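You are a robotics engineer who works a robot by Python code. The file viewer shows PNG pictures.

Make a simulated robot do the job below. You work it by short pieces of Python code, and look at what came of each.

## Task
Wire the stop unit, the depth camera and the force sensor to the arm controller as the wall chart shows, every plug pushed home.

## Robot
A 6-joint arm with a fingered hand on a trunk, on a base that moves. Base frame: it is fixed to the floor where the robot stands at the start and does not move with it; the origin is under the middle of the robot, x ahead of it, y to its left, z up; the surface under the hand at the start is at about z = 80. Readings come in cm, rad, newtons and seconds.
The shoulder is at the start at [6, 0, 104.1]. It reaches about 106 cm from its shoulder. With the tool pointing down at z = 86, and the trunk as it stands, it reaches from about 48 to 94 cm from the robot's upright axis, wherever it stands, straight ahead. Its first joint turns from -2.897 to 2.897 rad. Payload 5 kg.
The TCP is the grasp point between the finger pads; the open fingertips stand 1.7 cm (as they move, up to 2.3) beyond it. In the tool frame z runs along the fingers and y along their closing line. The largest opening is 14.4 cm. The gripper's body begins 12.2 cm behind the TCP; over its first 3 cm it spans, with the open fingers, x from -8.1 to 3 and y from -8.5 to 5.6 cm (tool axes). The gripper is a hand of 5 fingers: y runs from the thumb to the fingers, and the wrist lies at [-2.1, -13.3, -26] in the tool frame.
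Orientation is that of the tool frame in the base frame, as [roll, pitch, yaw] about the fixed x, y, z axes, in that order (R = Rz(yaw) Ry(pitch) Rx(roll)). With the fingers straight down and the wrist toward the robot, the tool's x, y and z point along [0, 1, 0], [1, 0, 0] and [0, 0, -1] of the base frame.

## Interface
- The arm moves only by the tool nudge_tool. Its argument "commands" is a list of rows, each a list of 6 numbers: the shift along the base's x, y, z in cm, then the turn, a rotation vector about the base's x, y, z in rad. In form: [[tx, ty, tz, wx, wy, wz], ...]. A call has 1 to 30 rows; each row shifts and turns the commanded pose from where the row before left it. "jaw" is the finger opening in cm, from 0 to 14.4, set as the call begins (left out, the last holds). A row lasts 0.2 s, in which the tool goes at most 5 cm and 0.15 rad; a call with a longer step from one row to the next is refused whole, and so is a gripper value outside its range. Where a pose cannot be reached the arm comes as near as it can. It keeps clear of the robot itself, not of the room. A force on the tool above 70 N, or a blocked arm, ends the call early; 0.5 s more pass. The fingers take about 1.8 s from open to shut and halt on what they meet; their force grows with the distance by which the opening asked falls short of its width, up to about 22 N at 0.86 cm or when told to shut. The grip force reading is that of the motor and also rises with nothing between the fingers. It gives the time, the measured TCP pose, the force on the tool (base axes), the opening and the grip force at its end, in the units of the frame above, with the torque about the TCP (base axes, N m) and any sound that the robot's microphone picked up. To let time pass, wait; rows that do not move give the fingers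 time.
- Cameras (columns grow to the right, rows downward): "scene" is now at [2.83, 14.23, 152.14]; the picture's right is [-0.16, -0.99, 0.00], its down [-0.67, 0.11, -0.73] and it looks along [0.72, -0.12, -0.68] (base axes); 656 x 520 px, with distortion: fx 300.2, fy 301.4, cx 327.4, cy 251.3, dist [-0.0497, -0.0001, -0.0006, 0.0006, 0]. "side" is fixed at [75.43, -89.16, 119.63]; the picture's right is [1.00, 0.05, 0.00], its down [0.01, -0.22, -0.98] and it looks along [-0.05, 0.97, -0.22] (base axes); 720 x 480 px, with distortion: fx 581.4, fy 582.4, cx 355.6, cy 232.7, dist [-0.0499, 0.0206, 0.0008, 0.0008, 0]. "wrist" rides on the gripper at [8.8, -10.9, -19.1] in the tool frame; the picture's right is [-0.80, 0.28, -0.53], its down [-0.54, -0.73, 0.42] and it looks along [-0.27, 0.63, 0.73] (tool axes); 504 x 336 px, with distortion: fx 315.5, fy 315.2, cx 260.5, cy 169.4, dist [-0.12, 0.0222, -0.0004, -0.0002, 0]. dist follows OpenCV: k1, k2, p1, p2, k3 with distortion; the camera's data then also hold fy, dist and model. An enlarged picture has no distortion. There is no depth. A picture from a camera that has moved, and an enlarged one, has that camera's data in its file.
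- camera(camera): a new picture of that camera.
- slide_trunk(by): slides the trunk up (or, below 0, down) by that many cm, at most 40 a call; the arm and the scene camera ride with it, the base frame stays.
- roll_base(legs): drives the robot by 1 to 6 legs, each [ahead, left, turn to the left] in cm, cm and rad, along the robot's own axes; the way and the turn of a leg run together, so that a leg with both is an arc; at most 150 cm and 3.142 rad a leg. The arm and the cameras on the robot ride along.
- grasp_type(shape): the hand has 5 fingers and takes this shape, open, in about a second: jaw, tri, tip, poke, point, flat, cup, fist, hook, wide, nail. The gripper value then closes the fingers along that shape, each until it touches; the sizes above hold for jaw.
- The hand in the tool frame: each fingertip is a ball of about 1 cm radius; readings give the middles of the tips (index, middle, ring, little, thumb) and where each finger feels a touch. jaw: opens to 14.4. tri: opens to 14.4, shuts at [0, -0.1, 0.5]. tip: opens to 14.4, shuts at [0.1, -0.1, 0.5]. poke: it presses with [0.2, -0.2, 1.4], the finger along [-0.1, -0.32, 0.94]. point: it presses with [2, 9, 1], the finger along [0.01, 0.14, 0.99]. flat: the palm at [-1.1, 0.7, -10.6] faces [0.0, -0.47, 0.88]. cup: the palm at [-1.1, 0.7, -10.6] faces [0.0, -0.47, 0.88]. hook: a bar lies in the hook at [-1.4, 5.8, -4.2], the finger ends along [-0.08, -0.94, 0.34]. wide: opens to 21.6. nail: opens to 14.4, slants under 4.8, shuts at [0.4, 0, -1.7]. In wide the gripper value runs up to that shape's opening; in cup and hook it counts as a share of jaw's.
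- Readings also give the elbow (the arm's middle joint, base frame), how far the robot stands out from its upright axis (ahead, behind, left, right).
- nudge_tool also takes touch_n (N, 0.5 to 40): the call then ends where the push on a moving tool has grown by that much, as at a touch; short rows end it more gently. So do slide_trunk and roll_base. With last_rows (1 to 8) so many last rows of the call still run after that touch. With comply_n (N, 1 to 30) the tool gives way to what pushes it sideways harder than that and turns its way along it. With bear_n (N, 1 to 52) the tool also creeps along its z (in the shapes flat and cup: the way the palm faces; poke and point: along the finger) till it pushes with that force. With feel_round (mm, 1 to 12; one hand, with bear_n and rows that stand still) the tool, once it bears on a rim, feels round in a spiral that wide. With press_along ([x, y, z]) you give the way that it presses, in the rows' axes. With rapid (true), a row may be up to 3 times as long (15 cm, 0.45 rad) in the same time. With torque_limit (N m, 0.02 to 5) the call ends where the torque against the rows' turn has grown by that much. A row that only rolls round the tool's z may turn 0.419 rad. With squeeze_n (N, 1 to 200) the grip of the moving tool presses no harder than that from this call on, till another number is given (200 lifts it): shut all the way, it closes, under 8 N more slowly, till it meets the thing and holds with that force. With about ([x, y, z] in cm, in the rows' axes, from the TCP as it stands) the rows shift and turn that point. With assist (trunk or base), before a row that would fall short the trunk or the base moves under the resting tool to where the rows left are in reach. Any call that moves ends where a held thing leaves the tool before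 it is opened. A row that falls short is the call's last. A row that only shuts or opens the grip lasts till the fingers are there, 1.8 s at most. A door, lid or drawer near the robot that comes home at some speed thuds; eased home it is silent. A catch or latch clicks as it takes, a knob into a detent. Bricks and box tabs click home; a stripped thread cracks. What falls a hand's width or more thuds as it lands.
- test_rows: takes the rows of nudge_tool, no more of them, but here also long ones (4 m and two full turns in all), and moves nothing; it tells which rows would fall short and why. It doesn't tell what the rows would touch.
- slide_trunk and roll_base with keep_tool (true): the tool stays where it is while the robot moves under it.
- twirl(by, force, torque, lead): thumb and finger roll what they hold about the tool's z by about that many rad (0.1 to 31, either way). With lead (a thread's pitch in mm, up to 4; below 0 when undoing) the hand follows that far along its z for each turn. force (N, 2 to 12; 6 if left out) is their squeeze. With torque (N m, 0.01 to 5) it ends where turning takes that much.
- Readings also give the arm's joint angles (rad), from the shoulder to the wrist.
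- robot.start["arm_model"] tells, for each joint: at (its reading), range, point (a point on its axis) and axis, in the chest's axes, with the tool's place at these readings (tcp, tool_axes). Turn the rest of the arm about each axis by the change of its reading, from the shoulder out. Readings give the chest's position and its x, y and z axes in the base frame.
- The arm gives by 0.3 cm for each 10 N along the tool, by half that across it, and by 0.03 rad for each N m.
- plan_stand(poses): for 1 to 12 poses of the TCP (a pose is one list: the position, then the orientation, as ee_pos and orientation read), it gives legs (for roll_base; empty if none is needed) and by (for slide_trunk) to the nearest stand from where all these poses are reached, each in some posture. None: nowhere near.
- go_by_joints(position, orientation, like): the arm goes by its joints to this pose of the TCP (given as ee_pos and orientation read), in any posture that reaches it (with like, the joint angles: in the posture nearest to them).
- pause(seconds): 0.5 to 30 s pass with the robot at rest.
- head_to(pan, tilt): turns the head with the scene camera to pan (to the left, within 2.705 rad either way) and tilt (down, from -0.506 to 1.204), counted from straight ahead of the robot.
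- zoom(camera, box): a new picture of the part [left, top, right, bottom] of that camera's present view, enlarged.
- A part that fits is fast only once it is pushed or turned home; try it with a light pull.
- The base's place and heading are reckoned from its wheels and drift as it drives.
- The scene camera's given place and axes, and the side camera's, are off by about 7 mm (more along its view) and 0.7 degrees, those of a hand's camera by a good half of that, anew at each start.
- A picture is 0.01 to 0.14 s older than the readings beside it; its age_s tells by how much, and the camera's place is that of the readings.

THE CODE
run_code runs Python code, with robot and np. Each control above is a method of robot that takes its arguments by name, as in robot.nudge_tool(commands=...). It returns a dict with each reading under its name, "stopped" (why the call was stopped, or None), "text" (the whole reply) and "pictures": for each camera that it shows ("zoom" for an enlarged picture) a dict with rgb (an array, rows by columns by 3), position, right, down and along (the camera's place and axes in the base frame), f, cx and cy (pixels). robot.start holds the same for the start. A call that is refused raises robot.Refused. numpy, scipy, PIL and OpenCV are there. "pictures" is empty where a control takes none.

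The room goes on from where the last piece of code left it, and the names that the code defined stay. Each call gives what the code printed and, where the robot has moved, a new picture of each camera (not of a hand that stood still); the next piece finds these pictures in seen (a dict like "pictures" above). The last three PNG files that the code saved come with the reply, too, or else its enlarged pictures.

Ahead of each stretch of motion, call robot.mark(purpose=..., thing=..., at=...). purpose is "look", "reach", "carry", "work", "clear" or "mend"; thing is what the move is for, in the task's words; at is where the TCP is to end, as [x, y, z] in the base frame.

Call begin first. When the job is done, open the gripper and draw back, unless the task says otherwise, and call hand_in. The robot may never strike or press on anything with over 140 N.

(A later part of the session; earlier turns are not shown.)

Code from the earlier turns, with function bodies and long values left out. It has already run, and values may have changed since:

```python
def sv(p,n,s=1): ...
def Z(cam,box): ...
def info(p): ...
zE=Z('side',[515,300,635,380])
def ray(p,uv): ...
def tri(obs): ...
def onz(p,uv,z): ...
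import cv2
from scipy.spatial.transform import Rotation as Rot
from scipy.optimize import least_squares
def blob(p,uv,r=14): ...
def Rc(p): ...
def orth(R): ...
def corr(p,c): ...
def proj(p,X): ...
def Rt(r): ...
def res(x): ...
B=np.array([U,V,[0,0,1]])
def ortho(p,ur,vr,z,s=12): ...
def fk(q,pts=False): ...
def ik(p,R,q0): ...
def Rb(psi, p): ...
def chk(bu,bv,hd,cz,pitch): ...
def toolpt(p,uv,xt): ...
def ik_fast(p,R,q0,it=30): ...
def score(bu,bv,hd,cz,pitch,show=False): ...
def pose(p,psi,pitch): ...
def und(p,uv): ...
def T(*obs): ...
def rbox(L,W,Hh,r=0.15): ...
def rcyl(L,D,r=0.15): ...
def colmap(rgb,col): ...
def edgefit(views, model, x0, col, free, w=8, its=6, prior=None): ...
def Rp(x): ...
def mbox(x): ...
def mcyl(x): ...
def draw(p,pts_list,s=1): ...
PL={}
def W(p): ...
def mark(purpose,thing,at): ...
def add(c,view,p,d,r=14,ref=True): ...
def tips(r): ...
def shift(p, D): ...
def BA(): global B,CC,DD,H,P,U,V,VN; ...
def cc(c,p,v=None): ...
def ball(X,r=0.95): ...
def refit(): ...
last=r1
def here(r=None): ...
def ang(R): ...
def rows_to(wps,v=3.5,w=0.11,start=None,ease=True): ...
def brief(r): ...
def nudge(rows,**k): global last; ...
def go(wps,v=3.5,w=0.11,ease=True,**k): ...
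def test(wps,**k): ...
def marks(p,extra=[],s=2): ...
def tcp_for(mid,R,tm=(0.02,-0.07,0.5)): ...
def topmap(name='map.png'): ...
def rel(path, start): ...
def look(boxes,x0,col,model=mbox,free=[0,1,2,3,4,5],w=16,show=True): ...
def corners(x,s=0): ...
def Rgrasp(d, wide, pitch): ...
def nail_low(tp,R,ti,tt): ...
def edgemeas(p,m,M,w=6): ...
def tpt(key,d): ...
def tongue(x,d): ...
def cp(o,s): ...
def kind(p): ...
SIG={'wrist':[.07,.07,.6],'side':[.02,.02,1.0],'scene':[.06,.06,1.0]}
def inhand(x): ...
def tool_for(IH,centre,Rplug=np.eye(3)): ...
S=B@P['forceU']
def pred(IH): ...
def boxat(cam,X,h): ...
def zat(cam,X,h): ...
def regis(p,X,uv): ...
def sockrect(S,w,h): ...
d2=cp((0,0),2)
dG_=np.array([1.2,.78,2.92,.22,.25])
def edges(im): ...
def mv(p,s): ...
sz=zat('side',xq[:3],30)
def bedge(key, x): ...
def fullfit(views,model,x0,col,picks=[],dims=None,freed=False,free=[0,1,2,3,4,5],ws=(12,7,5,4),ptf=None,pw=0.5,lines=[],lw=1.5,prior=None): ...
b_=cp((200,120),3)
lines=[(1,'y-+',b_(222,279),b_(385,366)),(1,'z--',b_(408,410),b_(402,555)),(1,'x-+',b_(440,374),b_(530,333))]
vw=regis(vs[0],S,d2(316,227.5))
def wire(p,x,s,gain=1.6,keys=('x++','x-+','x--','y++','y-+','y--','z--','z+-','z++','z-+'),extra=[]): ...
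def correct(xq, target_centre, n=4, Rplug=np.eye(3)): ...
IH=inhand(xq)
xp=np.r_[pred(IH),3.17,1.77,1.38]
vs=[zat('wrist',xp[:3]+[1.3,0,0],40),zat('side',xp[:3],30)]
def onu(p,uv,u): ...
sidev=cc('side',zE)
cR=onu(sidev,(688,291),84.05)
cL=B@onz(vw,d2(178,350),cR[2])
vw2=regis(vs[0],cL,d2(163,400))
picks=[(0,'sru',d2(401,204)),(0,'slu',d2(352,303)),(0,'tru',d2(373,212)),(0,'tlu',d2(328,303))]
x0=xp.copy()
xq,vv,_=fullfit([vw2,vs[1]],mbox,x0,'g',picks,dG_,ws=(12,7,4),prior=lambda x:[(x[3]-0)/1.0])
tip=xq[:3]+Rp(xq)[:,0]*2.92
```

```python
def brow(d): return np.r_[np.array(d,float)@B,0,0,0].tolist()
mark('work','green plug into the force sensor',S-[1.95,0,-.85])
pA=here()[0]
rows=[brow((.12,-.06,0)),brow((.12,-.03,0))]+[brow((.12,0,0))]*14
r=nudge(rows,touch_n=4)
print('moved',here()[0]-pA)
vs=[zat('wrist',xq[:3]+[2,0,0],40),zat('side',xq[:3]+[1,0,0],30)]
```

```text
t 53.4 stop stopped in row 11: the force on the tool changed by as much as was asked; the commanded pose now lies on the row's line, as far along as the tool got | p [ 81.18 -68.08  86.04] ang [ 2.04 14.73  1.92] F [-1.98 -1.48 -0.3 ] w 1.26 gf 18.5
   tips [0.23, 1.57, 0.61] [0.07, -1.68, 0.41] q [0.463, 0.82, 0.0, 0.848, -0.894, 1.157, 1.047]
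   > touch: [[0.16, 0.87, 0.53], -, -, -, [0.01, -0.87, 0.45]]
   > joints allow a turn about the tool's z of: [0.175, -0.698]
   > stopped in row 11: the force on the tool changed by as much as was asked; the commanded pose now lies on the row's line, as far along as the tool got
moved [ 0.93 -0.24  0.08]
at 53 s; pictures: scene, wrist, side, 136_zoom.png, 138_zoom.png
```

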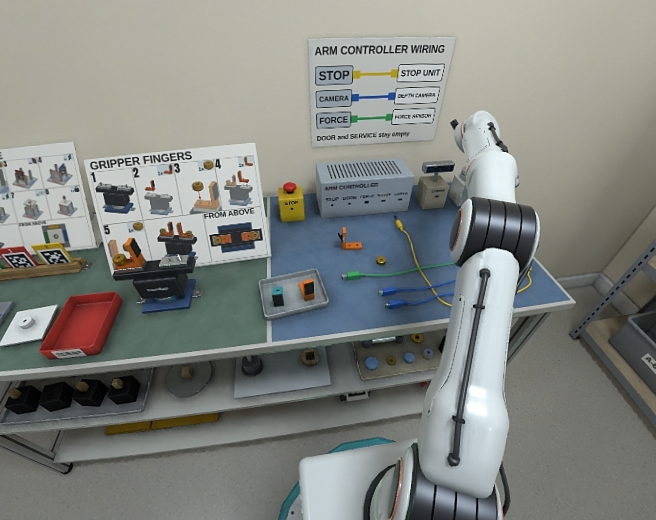

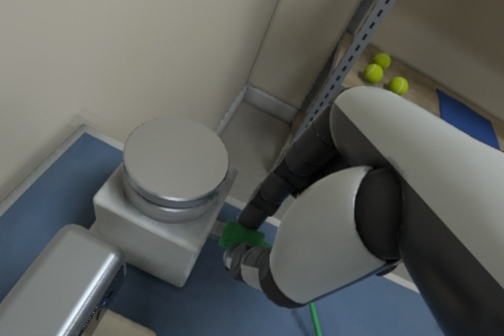

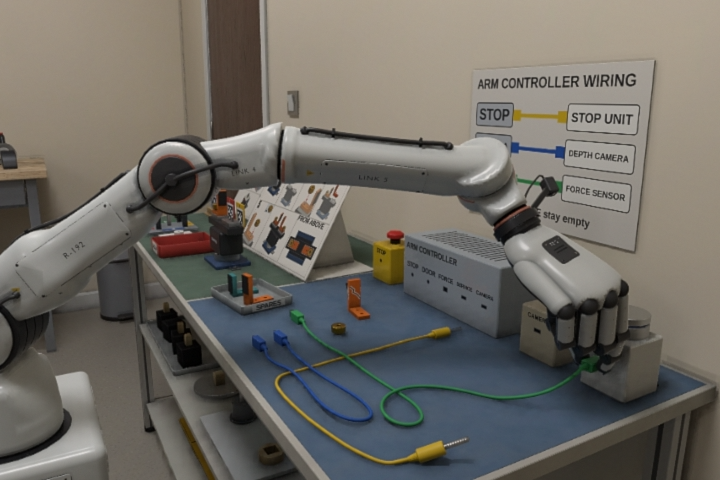

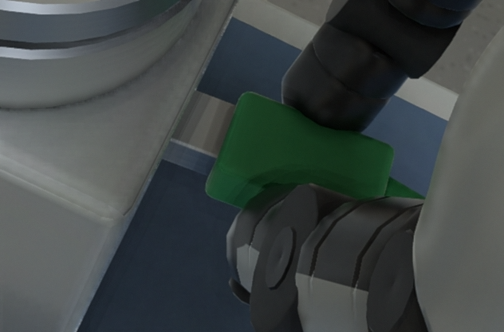

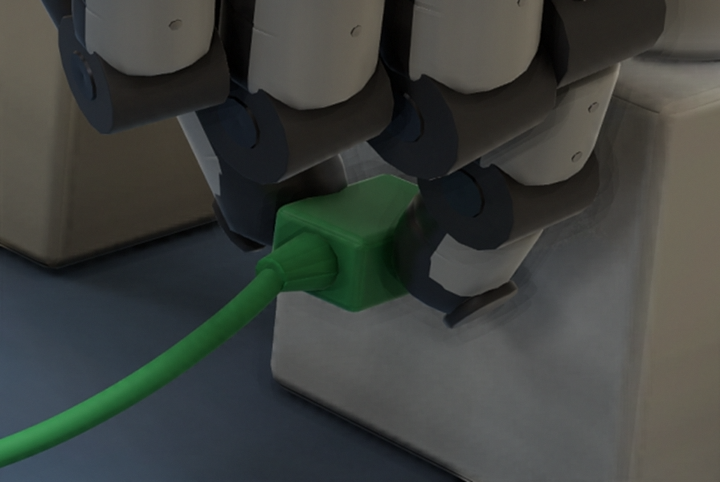

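```python
pB=here()[0]
r=nudge([brow((.12,0,0))]*13,touch_n=12)
print('moved',here()[0]-pB)
vs=[zat('wrist',xq[:3]+[2.5,0,0],40),zat('side',xq[:3]+[1.5,0,0],30)]
```

```text
t 56.0 stop stopped in row 10: the force on the tool changed by as much as was asked; the commanded pose now lies on the row's line, as far along as the tool got | p [ 81.8  -68.13  86.01] ang [ 1.94 14.39  1.92] F [-6.81 -1.29  0.7 ] w 1.27 gf 18.1
   tips [0.08, 1.49, 0.59] [0.05, -1.73, 0.4] q [0.459, 0.855, 0.0, 0.789, -0.901, 1.197, 1.021]
   > touch: [[0.08, 0.93, 0.56], -, -, -, [0.05, -0.92, 0.41]]
   > joints allow a turn about the tool's z of: [0.175, -0.698]
   > stopped in row 10: the force on the tool changed by as much as was asked; the commanded pose now lies on the row's line, as far along as the tool got
moved [ 0.61 -0.05 -0.03]
at 56 s; pictures: scene, wrist, side, 142_zoom.png, 144_zoom.png
```

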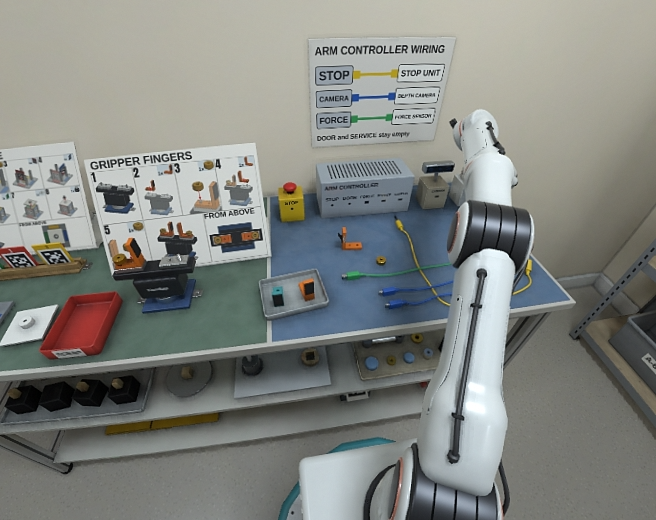

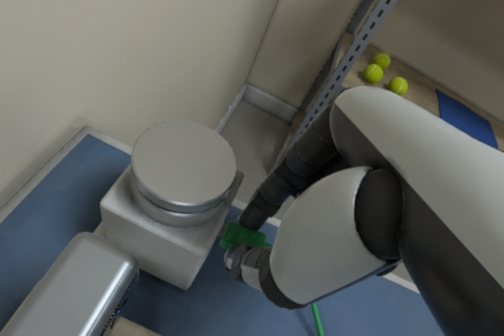

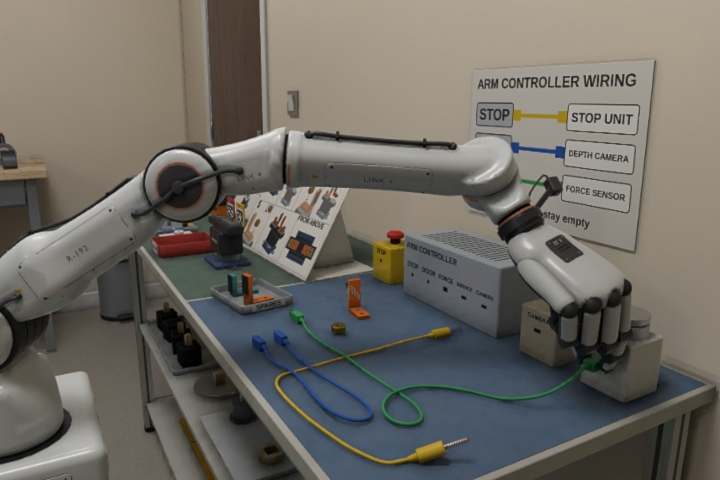

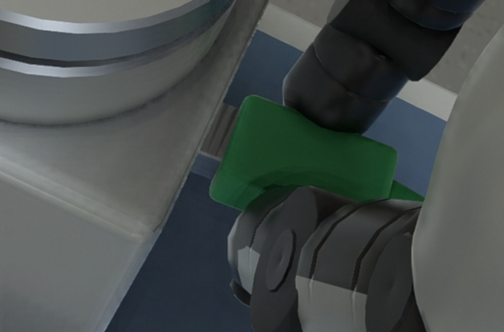

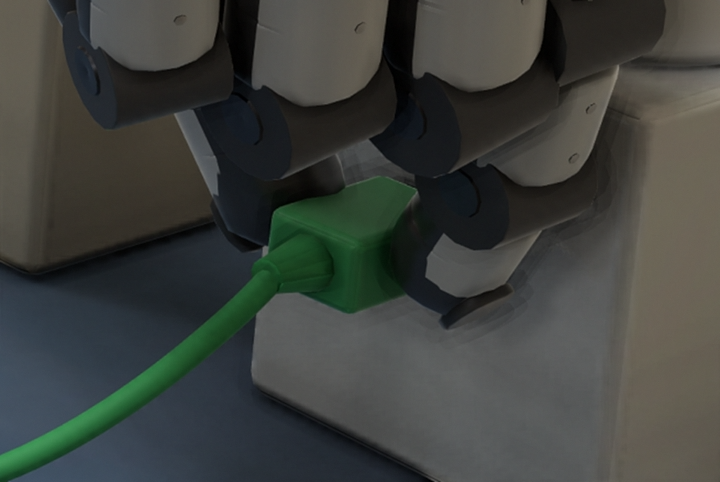

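```python
def diffview(cam,box,ref):
    z=Z(cam,box);im=z['rgb'].copy();e=cv2.Canny(cv2.GaussianBlur(ref['rgb'],(0,0),1.2),15,35);im=np.clip(im*1.4,0,255).astype(np.uint8);im[e>0]=(255,0,0);return im
sv(diffview('side',[515,300,635,380],zE),'a.png',1.5)
x0=xq.copy();x0[0]+=1.4;x0[1]=S[1]
SIG['wrist']=[.1,.1,.5]
xr,vv,_=fullfit(vs,mbox,x0,'g',[],dG_,ws=(16,8,4),prior=lambda x:[x[3]/2.0,(x[1]-S[1])/0.05])
print('front face of body - socket face',xr[0]+1.585-S[0]);sv(wire(vv[1],xr,1.5,2.0,keys=('y-+','z--','x-+')),'b.png');sv(wire(vv[0],xr,2,2.0,keys=()),'c.png')
```

```text
fit [ 82.09 -67.8   85.05  -0.78   2.99   3.79   3.17   1.77   1.38] sd [0.07 0.05 0.05 0.91 0.38 0.29] 
 shift [-0.04  0.09 -0.28 -0.   -0.   -0.43] n [88, 71] med 0.27 
front face of body - socket face -0.2656441211287017
at 56 s; pictures: a.png, b.png, c.png
```

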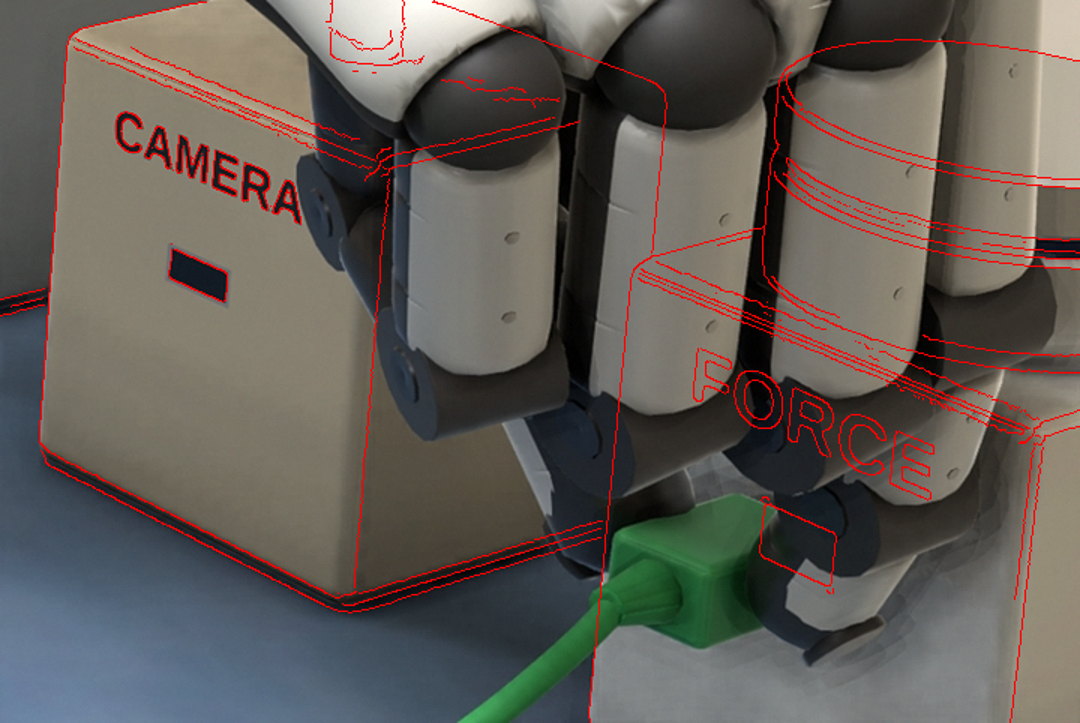

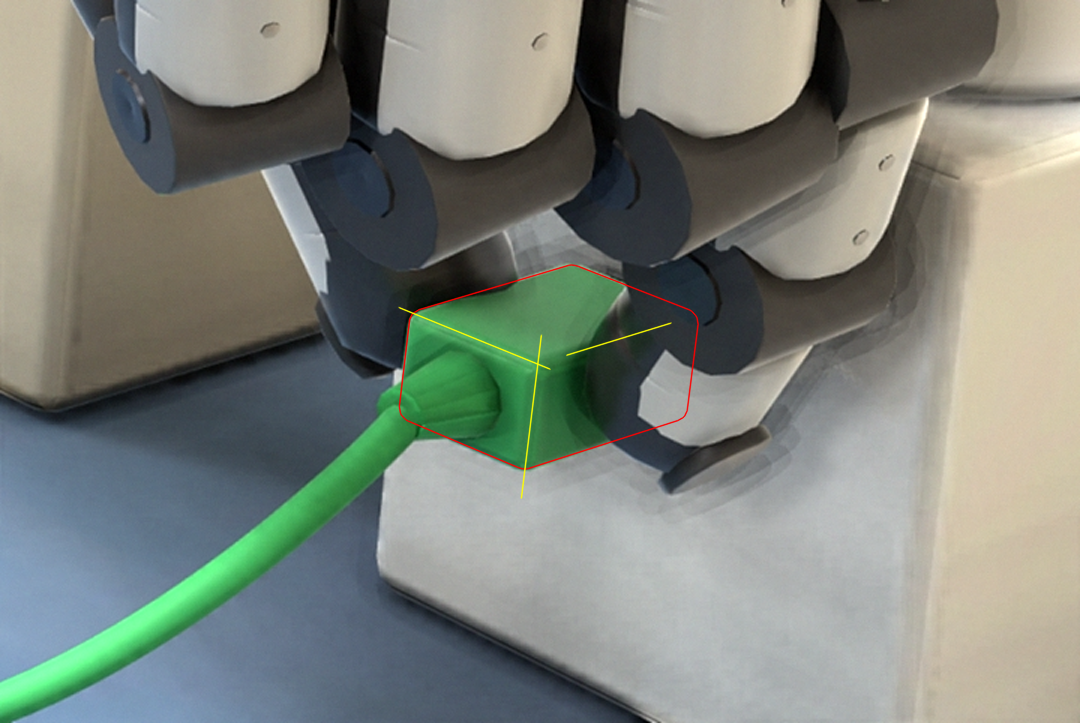

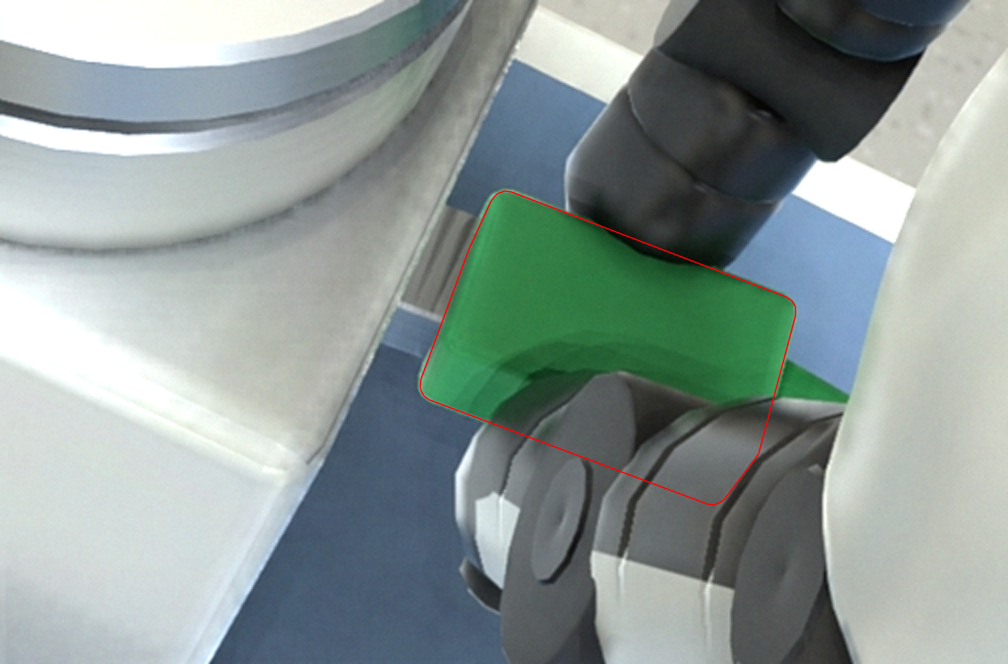

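```python
def about_rows(piv,rv,n=2,adv=0.0):
    p,R=here();d=Rot.from_rotvec(rv).apply(p-piv)+piv-p
    return [np.r_[(d/n+[adv,0,0])@B,(np.array(rv)/n)@B].tolist() for _ in range(n)]
pB=here()[0]
rows=about_rows(S,np.radians([0,-2.3,-3.0]),3)+[brow((.12,0,0))]*10
r=nudge(rows,touch_n=15)
print('moved',here()[0]-pB)
vs=[zat('wrist',xq[:3]+[2.5,0,0],40),zat('side',xq[:3]+[1.5,0,0],30)]
xr,vv,_=fullfit(vs,mbox,xr,'g',[],dG_,ws=(16,8,4),prior=lambda x:[x[3]/2.0,(x[1]-S[1])/0.05])
print('front face of body - socket face',xr[0]+1.585-S[0]);sv(wire(vv[1],xr,1.5,2.0,keys=('y-+','z--','x-+')),'b.png');sv(wire(vv[0],xr,2,2.0,keys=()),'c.png')
```

```text
t 59.1 stop None | p [ 82.54 -68.01  85.96] ang [-1.32 16.8   1.79] F [-14.46   1.     1.1 ] w 1.26 gf 18.1
   tips [0.09, 1.6, 0.56] [-0.37, -1.66, 0.25] q [0.447, 0.869, 0.0, 0.775, -0.923, 1.201, 1.107]
   > touch: [[0.11, 0.86, 0.6], -, -, -, [-0.38, -0.94, 0.43]]
   > joints allow a turn about the tool's z of: [0.175, -0.698]
   > heard: snap
moved [ 0.74  0.13 -0.05]
fit [ 82.39 -67.82  85.05  -6.18   0.16   0.86   3.17   1.77   1.38] sd [0.1  0.07 0.06 1.22 0.45 0.39] 
 shift [-0.1   0.14  0.56 -0.   -0.    1.26] n [71, 68] med 0.33 
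front face of body - socket face 0.033173880408227774
at 59 s; pictures: scene, wrist, side, b.png, c.png
```

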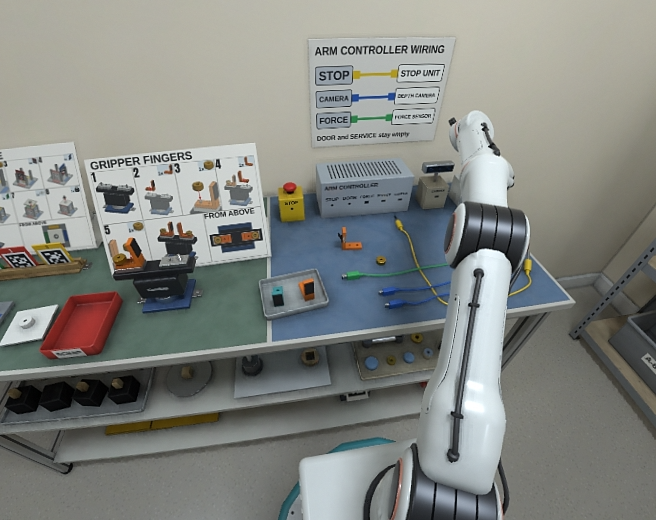

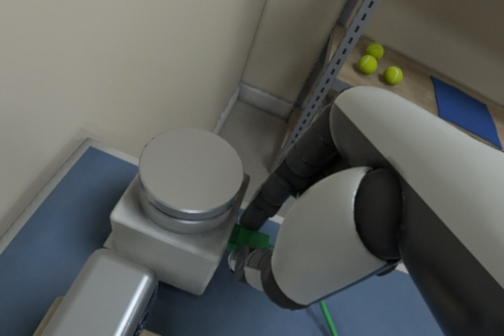

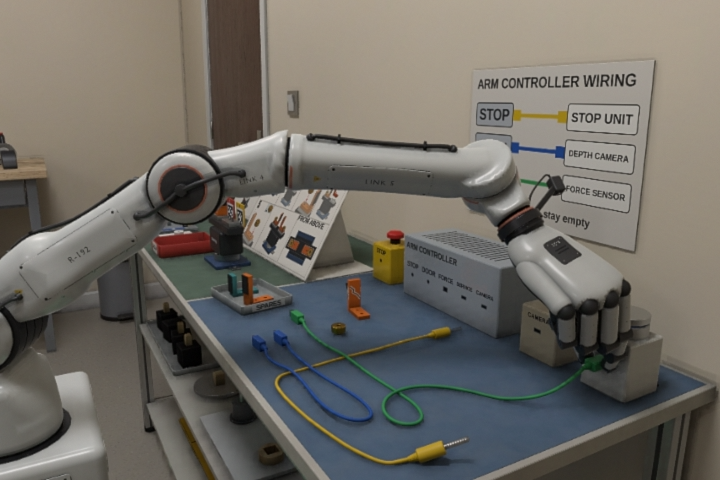

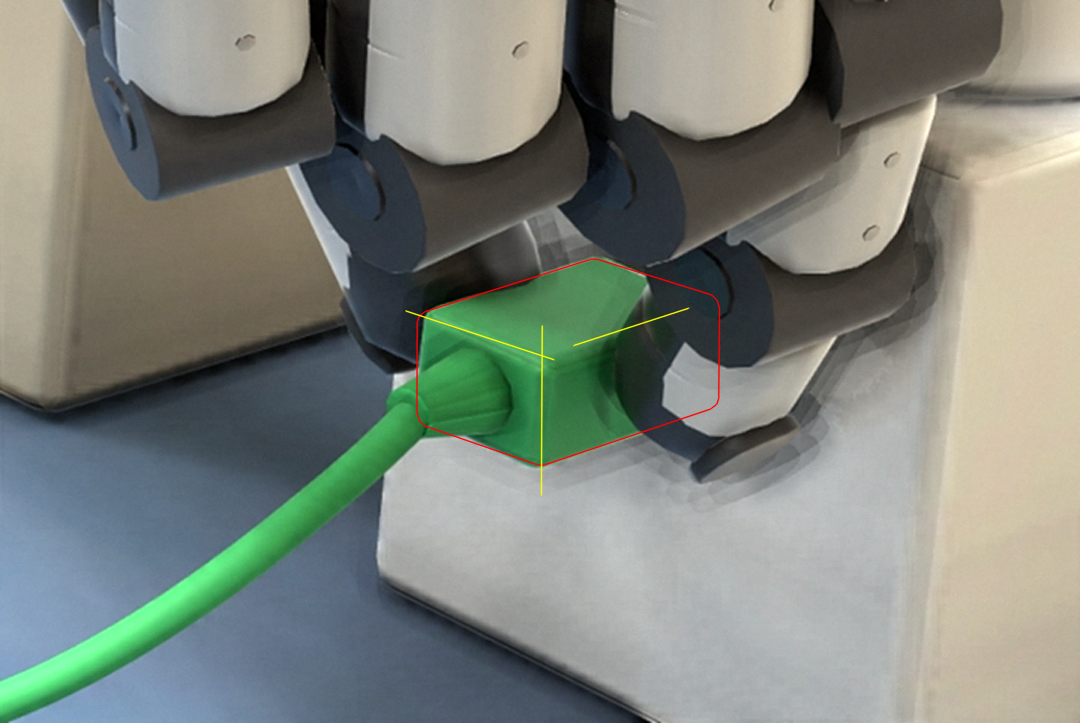

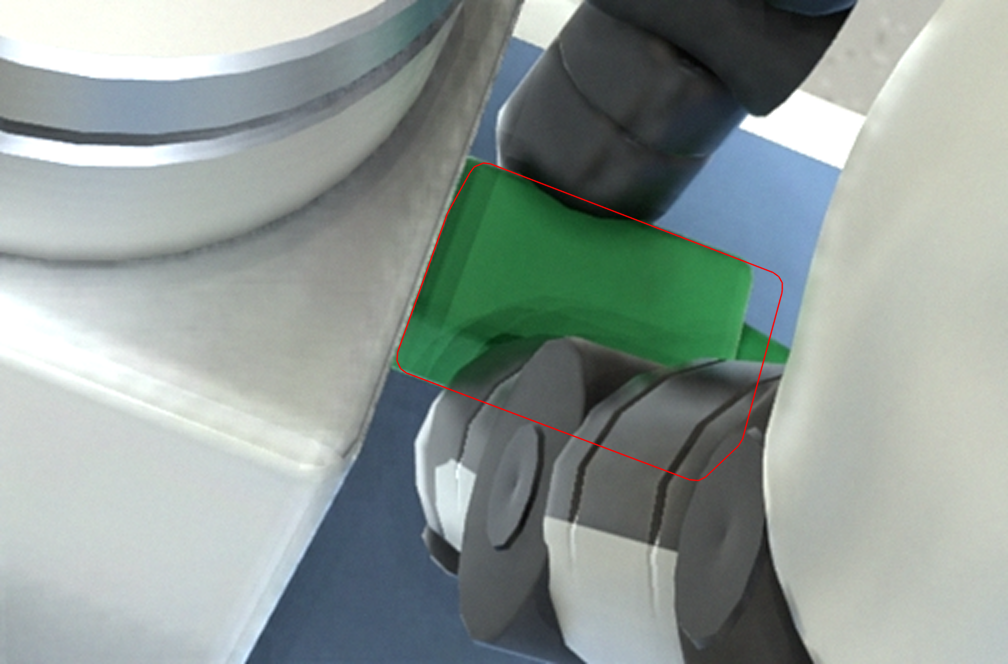

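```python
pB=here()[0]
r=nudge([brow((-.25,0,0))]*3+[brow((-.15,0,0))]+[brow((0,0,0))]*2)
print('moved',here()[0]-pB)
vs=[zat('wrist',xq[:3]+[2.5,0,0],40),zat('side',xq[:3]+[1.5,0,0],30)]
```

```text
t 60.6 stop None | p [ 82.29 -67.86  85.84] ang [-0.98 17.14  1.95] F [ 4.42 -1.23 -1.5 ] w 1.24 gf 17.8
   tips [0.12, 1.47, 0.58] [-0.1, -1.79, 0.39] q [0.45, 0.836, 0.0, 0.834, -0.916, 1.161, 1.131]
   > mean force: [3.98, 0.48, -0.61]
   > touch: [[0.18, 0.75, 0.55], -, -, -, [-0.15, -1.02, 0.42]]
   > joints allow a turn about the tool's z of: [0.175, -0.698]
moved [-0.25  0.14 -0.12]
at 61 s; pictures: scene, wrist, side, 155_zoom.png, 157_zoom.png
```

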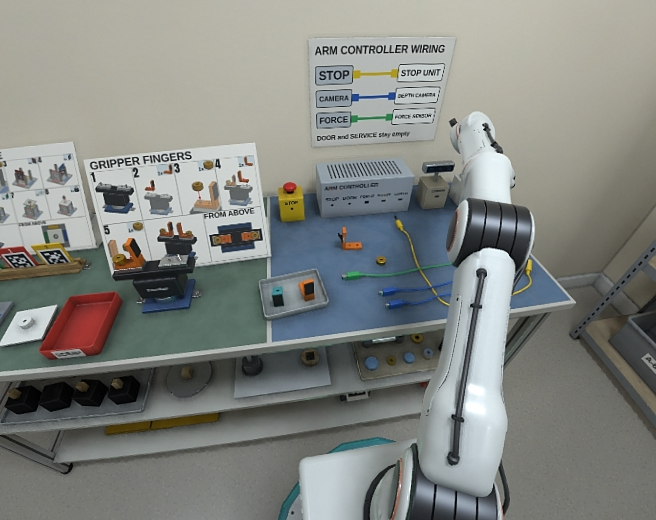

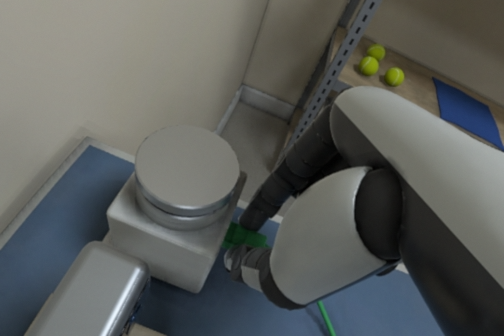

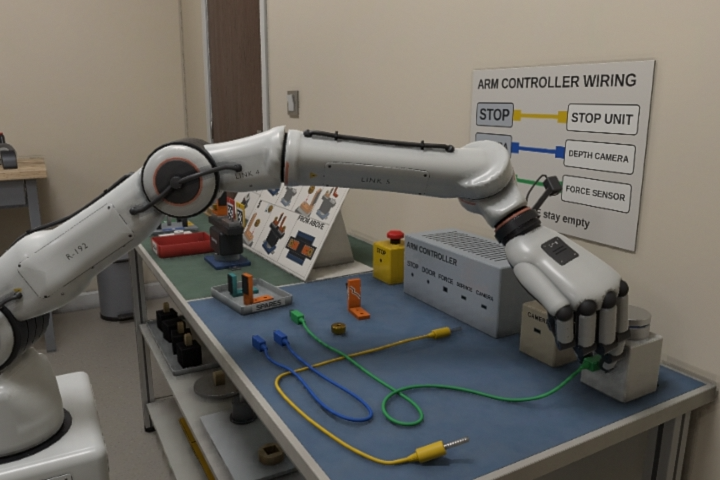

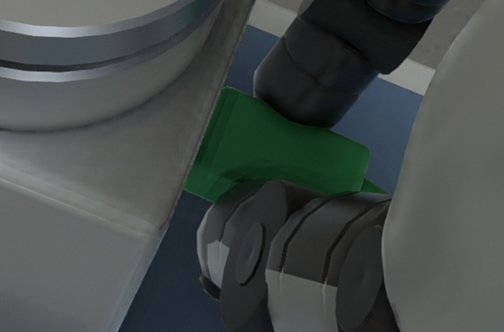

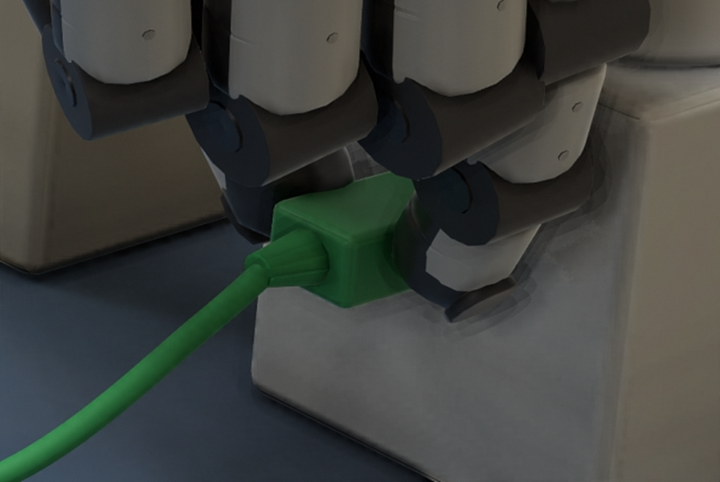

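```python
mark('clear','green plug in the force sensor',here()[0]+[-1.5,0,5])
r=nudge([brow((.15,0,0)),brow((0,0,0))],jaw=2.8)
DARK=95
SIG['wrist']=[.07,.07,.6]
x0=PL['YB'].copy();x0[:2]=[76.3,-40.7];x0[5]=-2
vs=[zat('side',x0[:3],30),zat('scene',x0[:3],22)]
x,e,k=edgefit(vs,mcyl,x0,'y',[0,1,2,5],w=25);x,e,k=edgefit(vs,mcyl,x,'y',[0,1,2,4,5],w=6);print(x,e,k);PL['YB']=x
for v_,n in zip(vs,'ab'): sv(draw(v_,[mcyl(x)],1),n+'.png')
```

```text
t 61.5 stop None | p [ 82.25 -67.82  85.79] ang [-1.03 17.08  1.95] F [0.35 0.37 0.2 ] w 1.74 gf 0.1
   tips [0.09, 1.85, 0.62] [-0.09, -2.26, 0.42] q [0.449, 0.84, 0.0, 0.829, -0.918, 1.166, 1.129]
   > joints allow a turn about the tool's z of: [0.175, -0.698]
[ 76.32 -40.71  80.87   0.     0.13  -0.34   3.25   1.62] 0.28174231343244927 228
at 62 s; pictures: scene, wrist, side, a.png, b.png
```

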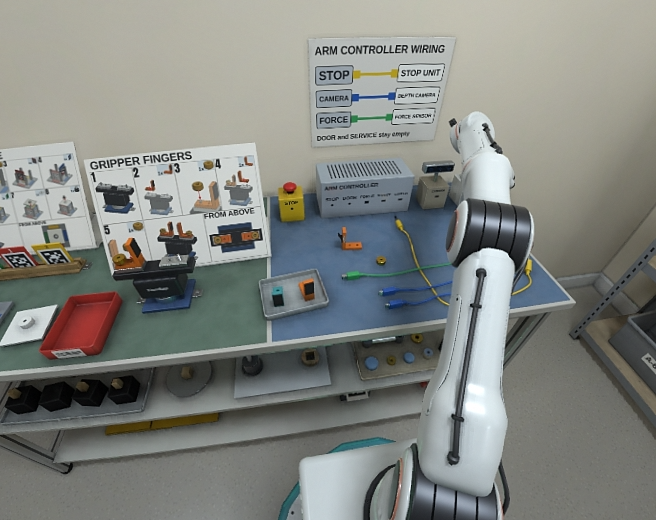

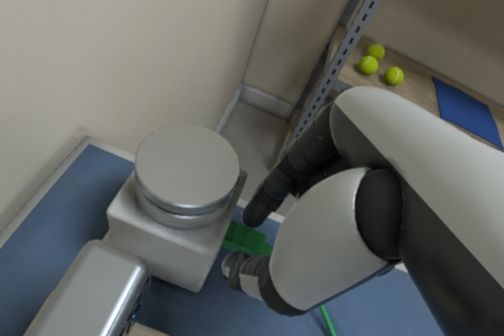

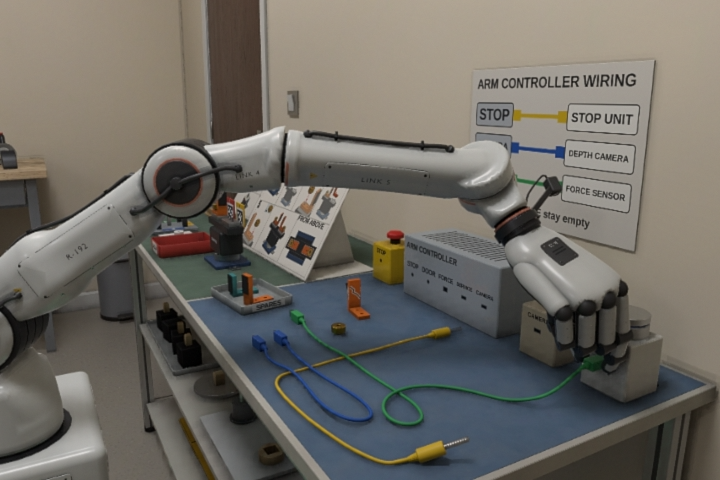

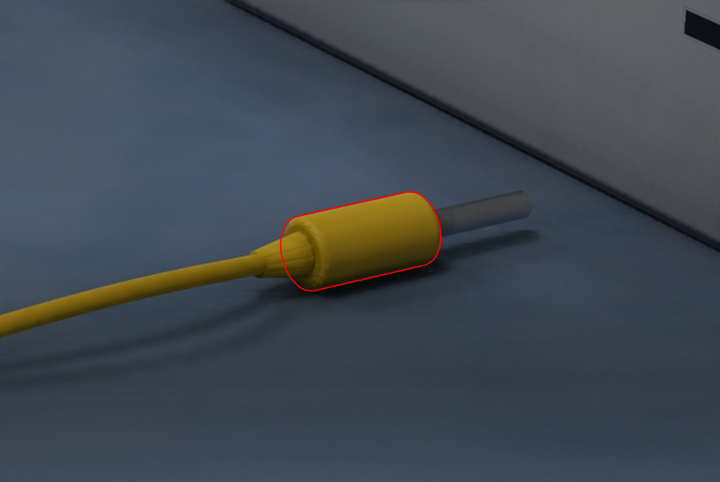

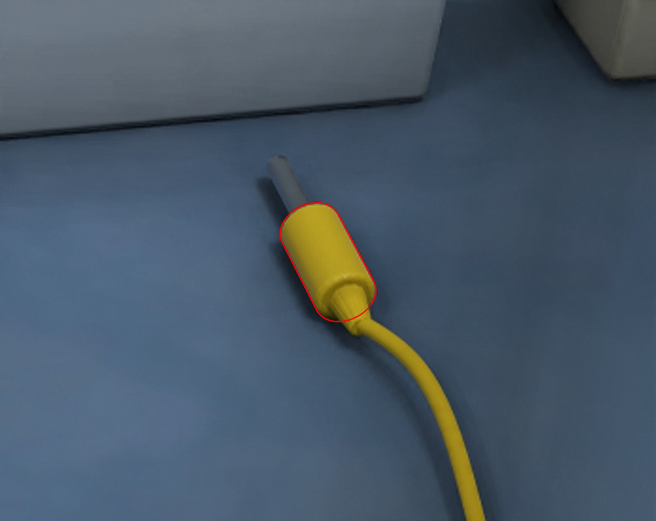

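```python
yb=PL['YB'];Rg=Rb(yb[5],15)
mid=yb[:3]-0.25*Rp(yb)[:,0];tp=tcp_for(mid,Rg,(0.02,-0.09,0.45));tp[2]=81.76;print(tp)
p0,R0=here()
wps=[(p0+[-0.8,0,3.0],R0),((77.5,-60,91),Rg),((76,-45,89),Rg),(tp+[0,0,3.2],Rg),(tp+[0,0,0.35],Rg)]
mark('reach','yellow plug (far end)',tp)
r=go(wps,v=2.8,jaw=2.8)
r=nudge([[0,0,-.08,0,0,0]]*9,touch_n=2.0)
print(tips(last)[[0,4]]@B.T)
vs=[zat('wrist',yb[:3],45),zat('side',yb[:3],30),zat('scene',yb[:3],22)]
for v_,n in zip(vs,'ab'): sv(marks(v_,[mcyl(yb)],1.5),n+'.png')
```

```text
[ 75.94 -40.8   81.76]
t 65.6 stop None | p [ 76.03 -40.84  82.21] ang [-0.28 15.18 -0.14] F [0.52 0.27 0.5 ] w 3.08 gf 0.0
   tips [-0.06, 2.46, 0.59] [-0.01, -2.5, 0.39] q [0.077, 0.44, 0.0, 1.534, -1.087, 1.182, 1.637]
   > joints allow a turn about the tool's z of: [1.396, -1.047]
t 67.9 stop stopped in row 9: the force on the tool changed by as much as was asked; the commanded pose now lies on the row's line, as far along as the tool got | p [ 75.99 -40.74  81.78] ang [-0.28 15.18 -0.14] F [ 0.22 -0.02 -0.7 ] w 3.08 gf 0.1
   tips [-0.06, 2.46, 0.59] [-0.01, -2.5, 0.39] q [0.079, 0.443, 0.0, 1.543, -1.087, 1.171, 1.649]
   > touch: [-, -, -, -, [-0.86, -2.74, 1.58]]
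   > joints allow a turn about the tool's z of: [1.396, -1.047]
   > stopped in row 9: the force on the tool changed by as much as was asked; the commanded pose now lies on the row's line, as far along as the tool got
[[ 76.08 -43.2   81.19]
 [ 76.1  -38.24  81.41]]
at 68 s; pictures: scene, wrist, side, a.png, b.png
```

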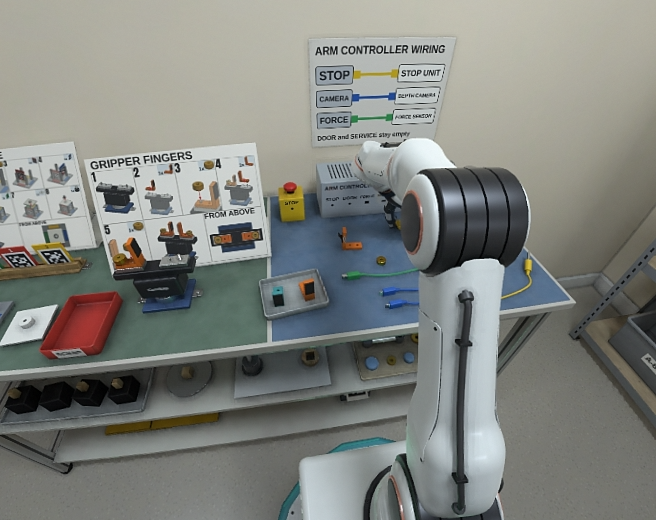

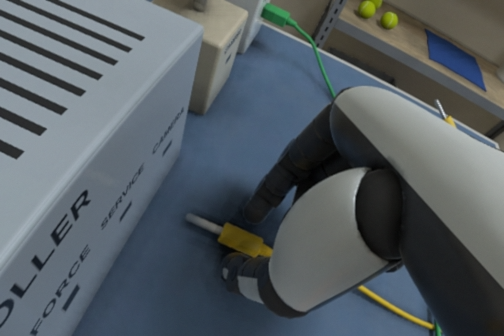

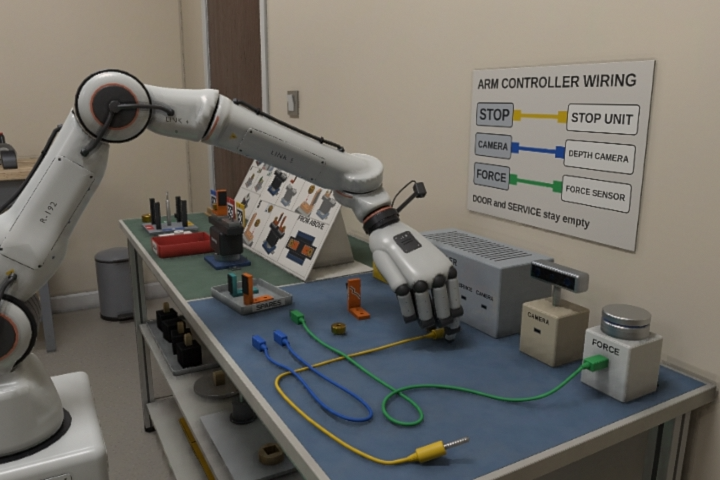

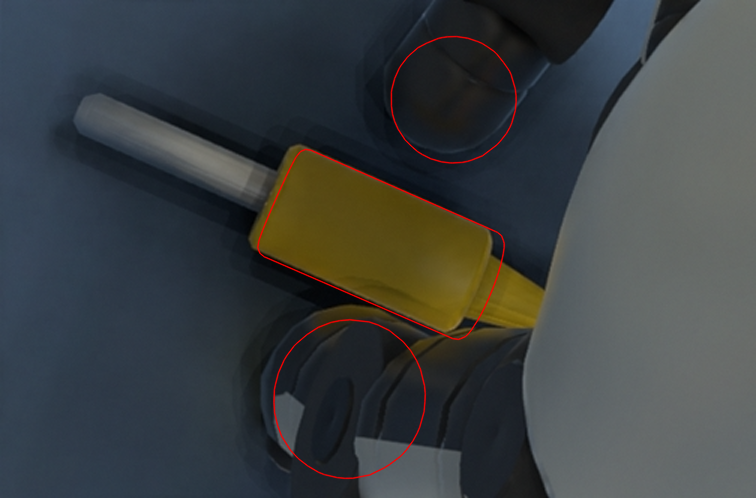

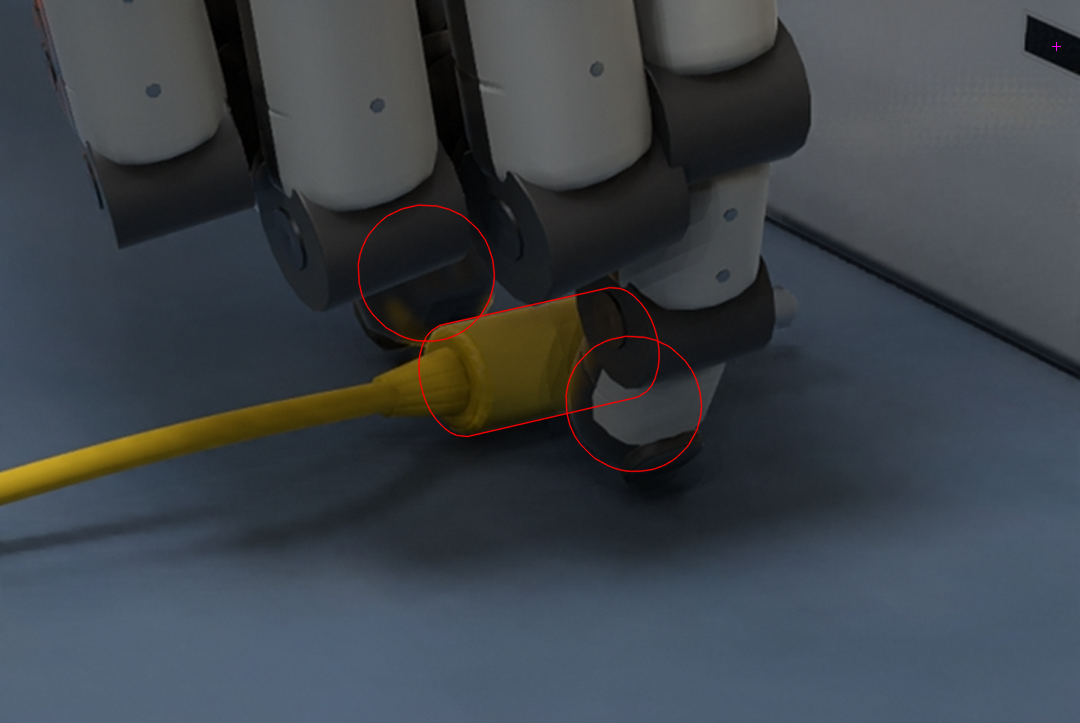

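```python
r=nudge([[0,0,0,0,0,0]],jaw=0,squeeze_n=18)
S=B@P['STOP']
mark('carry','yellow plug to the controller STOP socket',S-[5.2,0,-.9])
p0,R0=here();Rg=Rb(0,15)
wps=[(p0+[.2,.5,2.5],R0),((77.0,-33,86.2),Rg),((77.2,-24.5,86.0),Rg)]
r=go(wps,v=2.0);cmd=wps[-1]
x0=yb.copy();x0[:3]+=here()[0]-p0
vs=[zat('wrist',x0[:3]+[1,0,0],50),zat('side',x0[:3]-[3,0,1],50),zat('scene',x0[:3]-[5,0,2],40)]
```

```text
t 69.6 stop None | p [ 75.91 -40.74  81.88] ang [-0.24 15.18 -0.09] F [1.26 0.51 0.6 ] w 0.91 gf 17.6
   tips [0.18, 1.36, 0.56] [-0.02, -1.47, 0.41] q [0.08, 0.445, 0.0, 1.539, -1.087, 1.171, 1.648]
   > mean force: [-0.54, 0.53, 1.27]
   > touch: [[0.13, 0.72, 0.77], -, -, -, [0.02, -0.82, 0.75]]
   > joints allow a turn about the tool's z of: [1.396, -1.047]
t 72.6 stop None | p [ 77.27 -24.72  85.87] ang [ 0.29 14.78  0.09] F [-0.04  0.5  -0.1 ] w 0.87 gf 17.7
   tips [0.19, 1.3, 0.5] [-0.02, -1.47, 0.41] q [-0.192, 0.48, 0.0, 1.384, -1.159, 1.497, 1.639]
   > touch: [[0.14, 0.73, 0.81], -, -, -, [0.04, -0.74, 0.77]]
   > joints allow a turn about the tool's z of: [1.047, -1.222]
at 73 s; pictures: scene, wrist, side, 177_zoom.png, 179_zoom.png, 181_zoom.png
```

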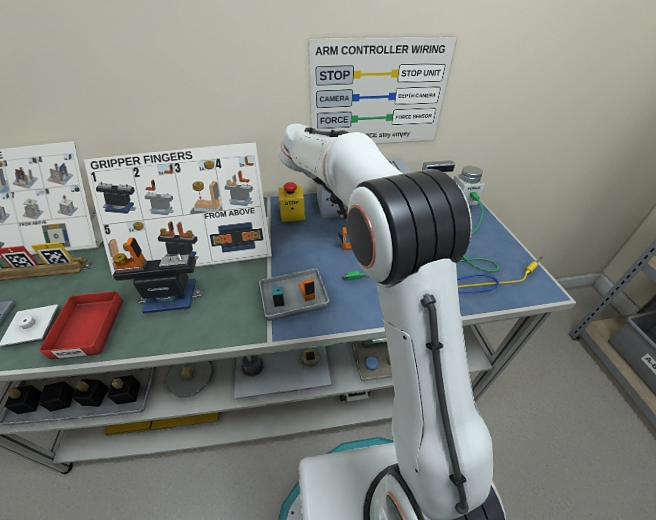

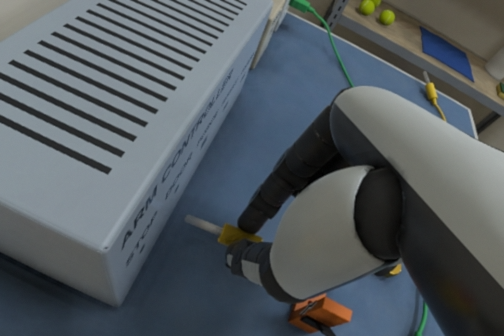

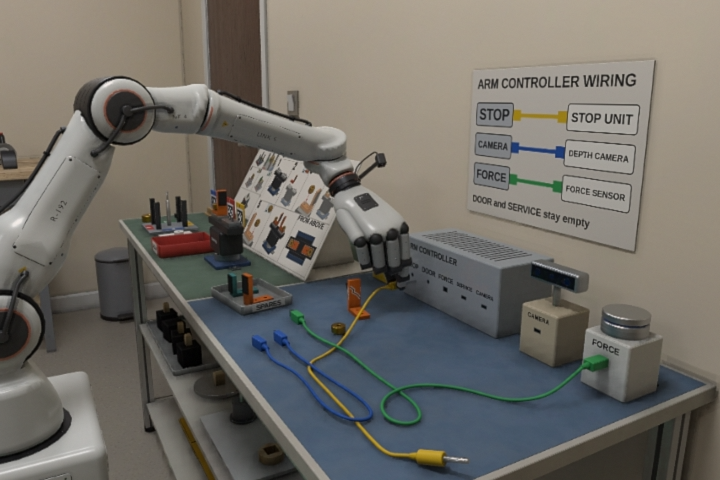

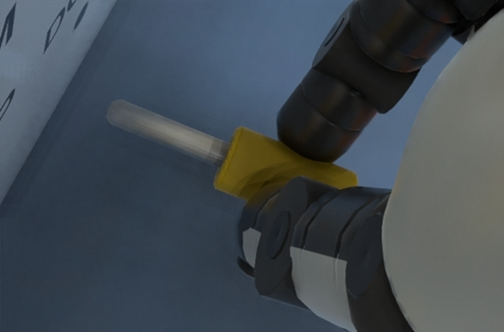

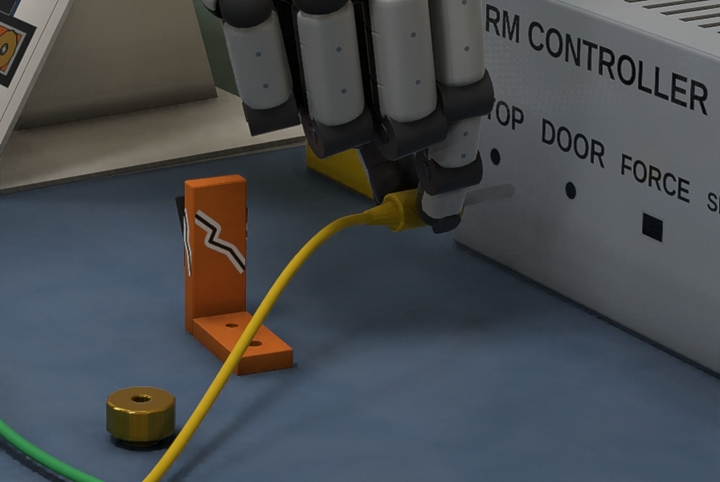

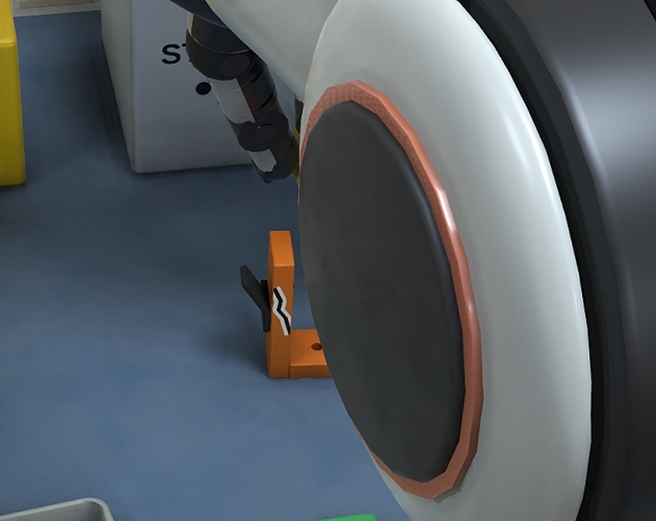

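```python
sz=zat('side',x0[:3]+[1.5,0,0],30);wz=zat('wrist',x0[:3]+[3,0,0],62)
sv(np.clip(sz['rgb']*1.8,0,255).astype(np.uint8),'a.png',2);sv(np.clip(wz['rgb']*1.6,0,255).astype(np.uint8),'b.png',3)
print([ (k,proj(wz,P[k])*3+1) for k in('STOP','DOOR','FORCE')])
```

```text
[('STOP', array([269.92, 685.91])), ('DOOR', array([550.48, 210.62])), ('FORCE', array([ 760.7 , -147.87]))]
at 73 s; pictures: a.png, b.png
```

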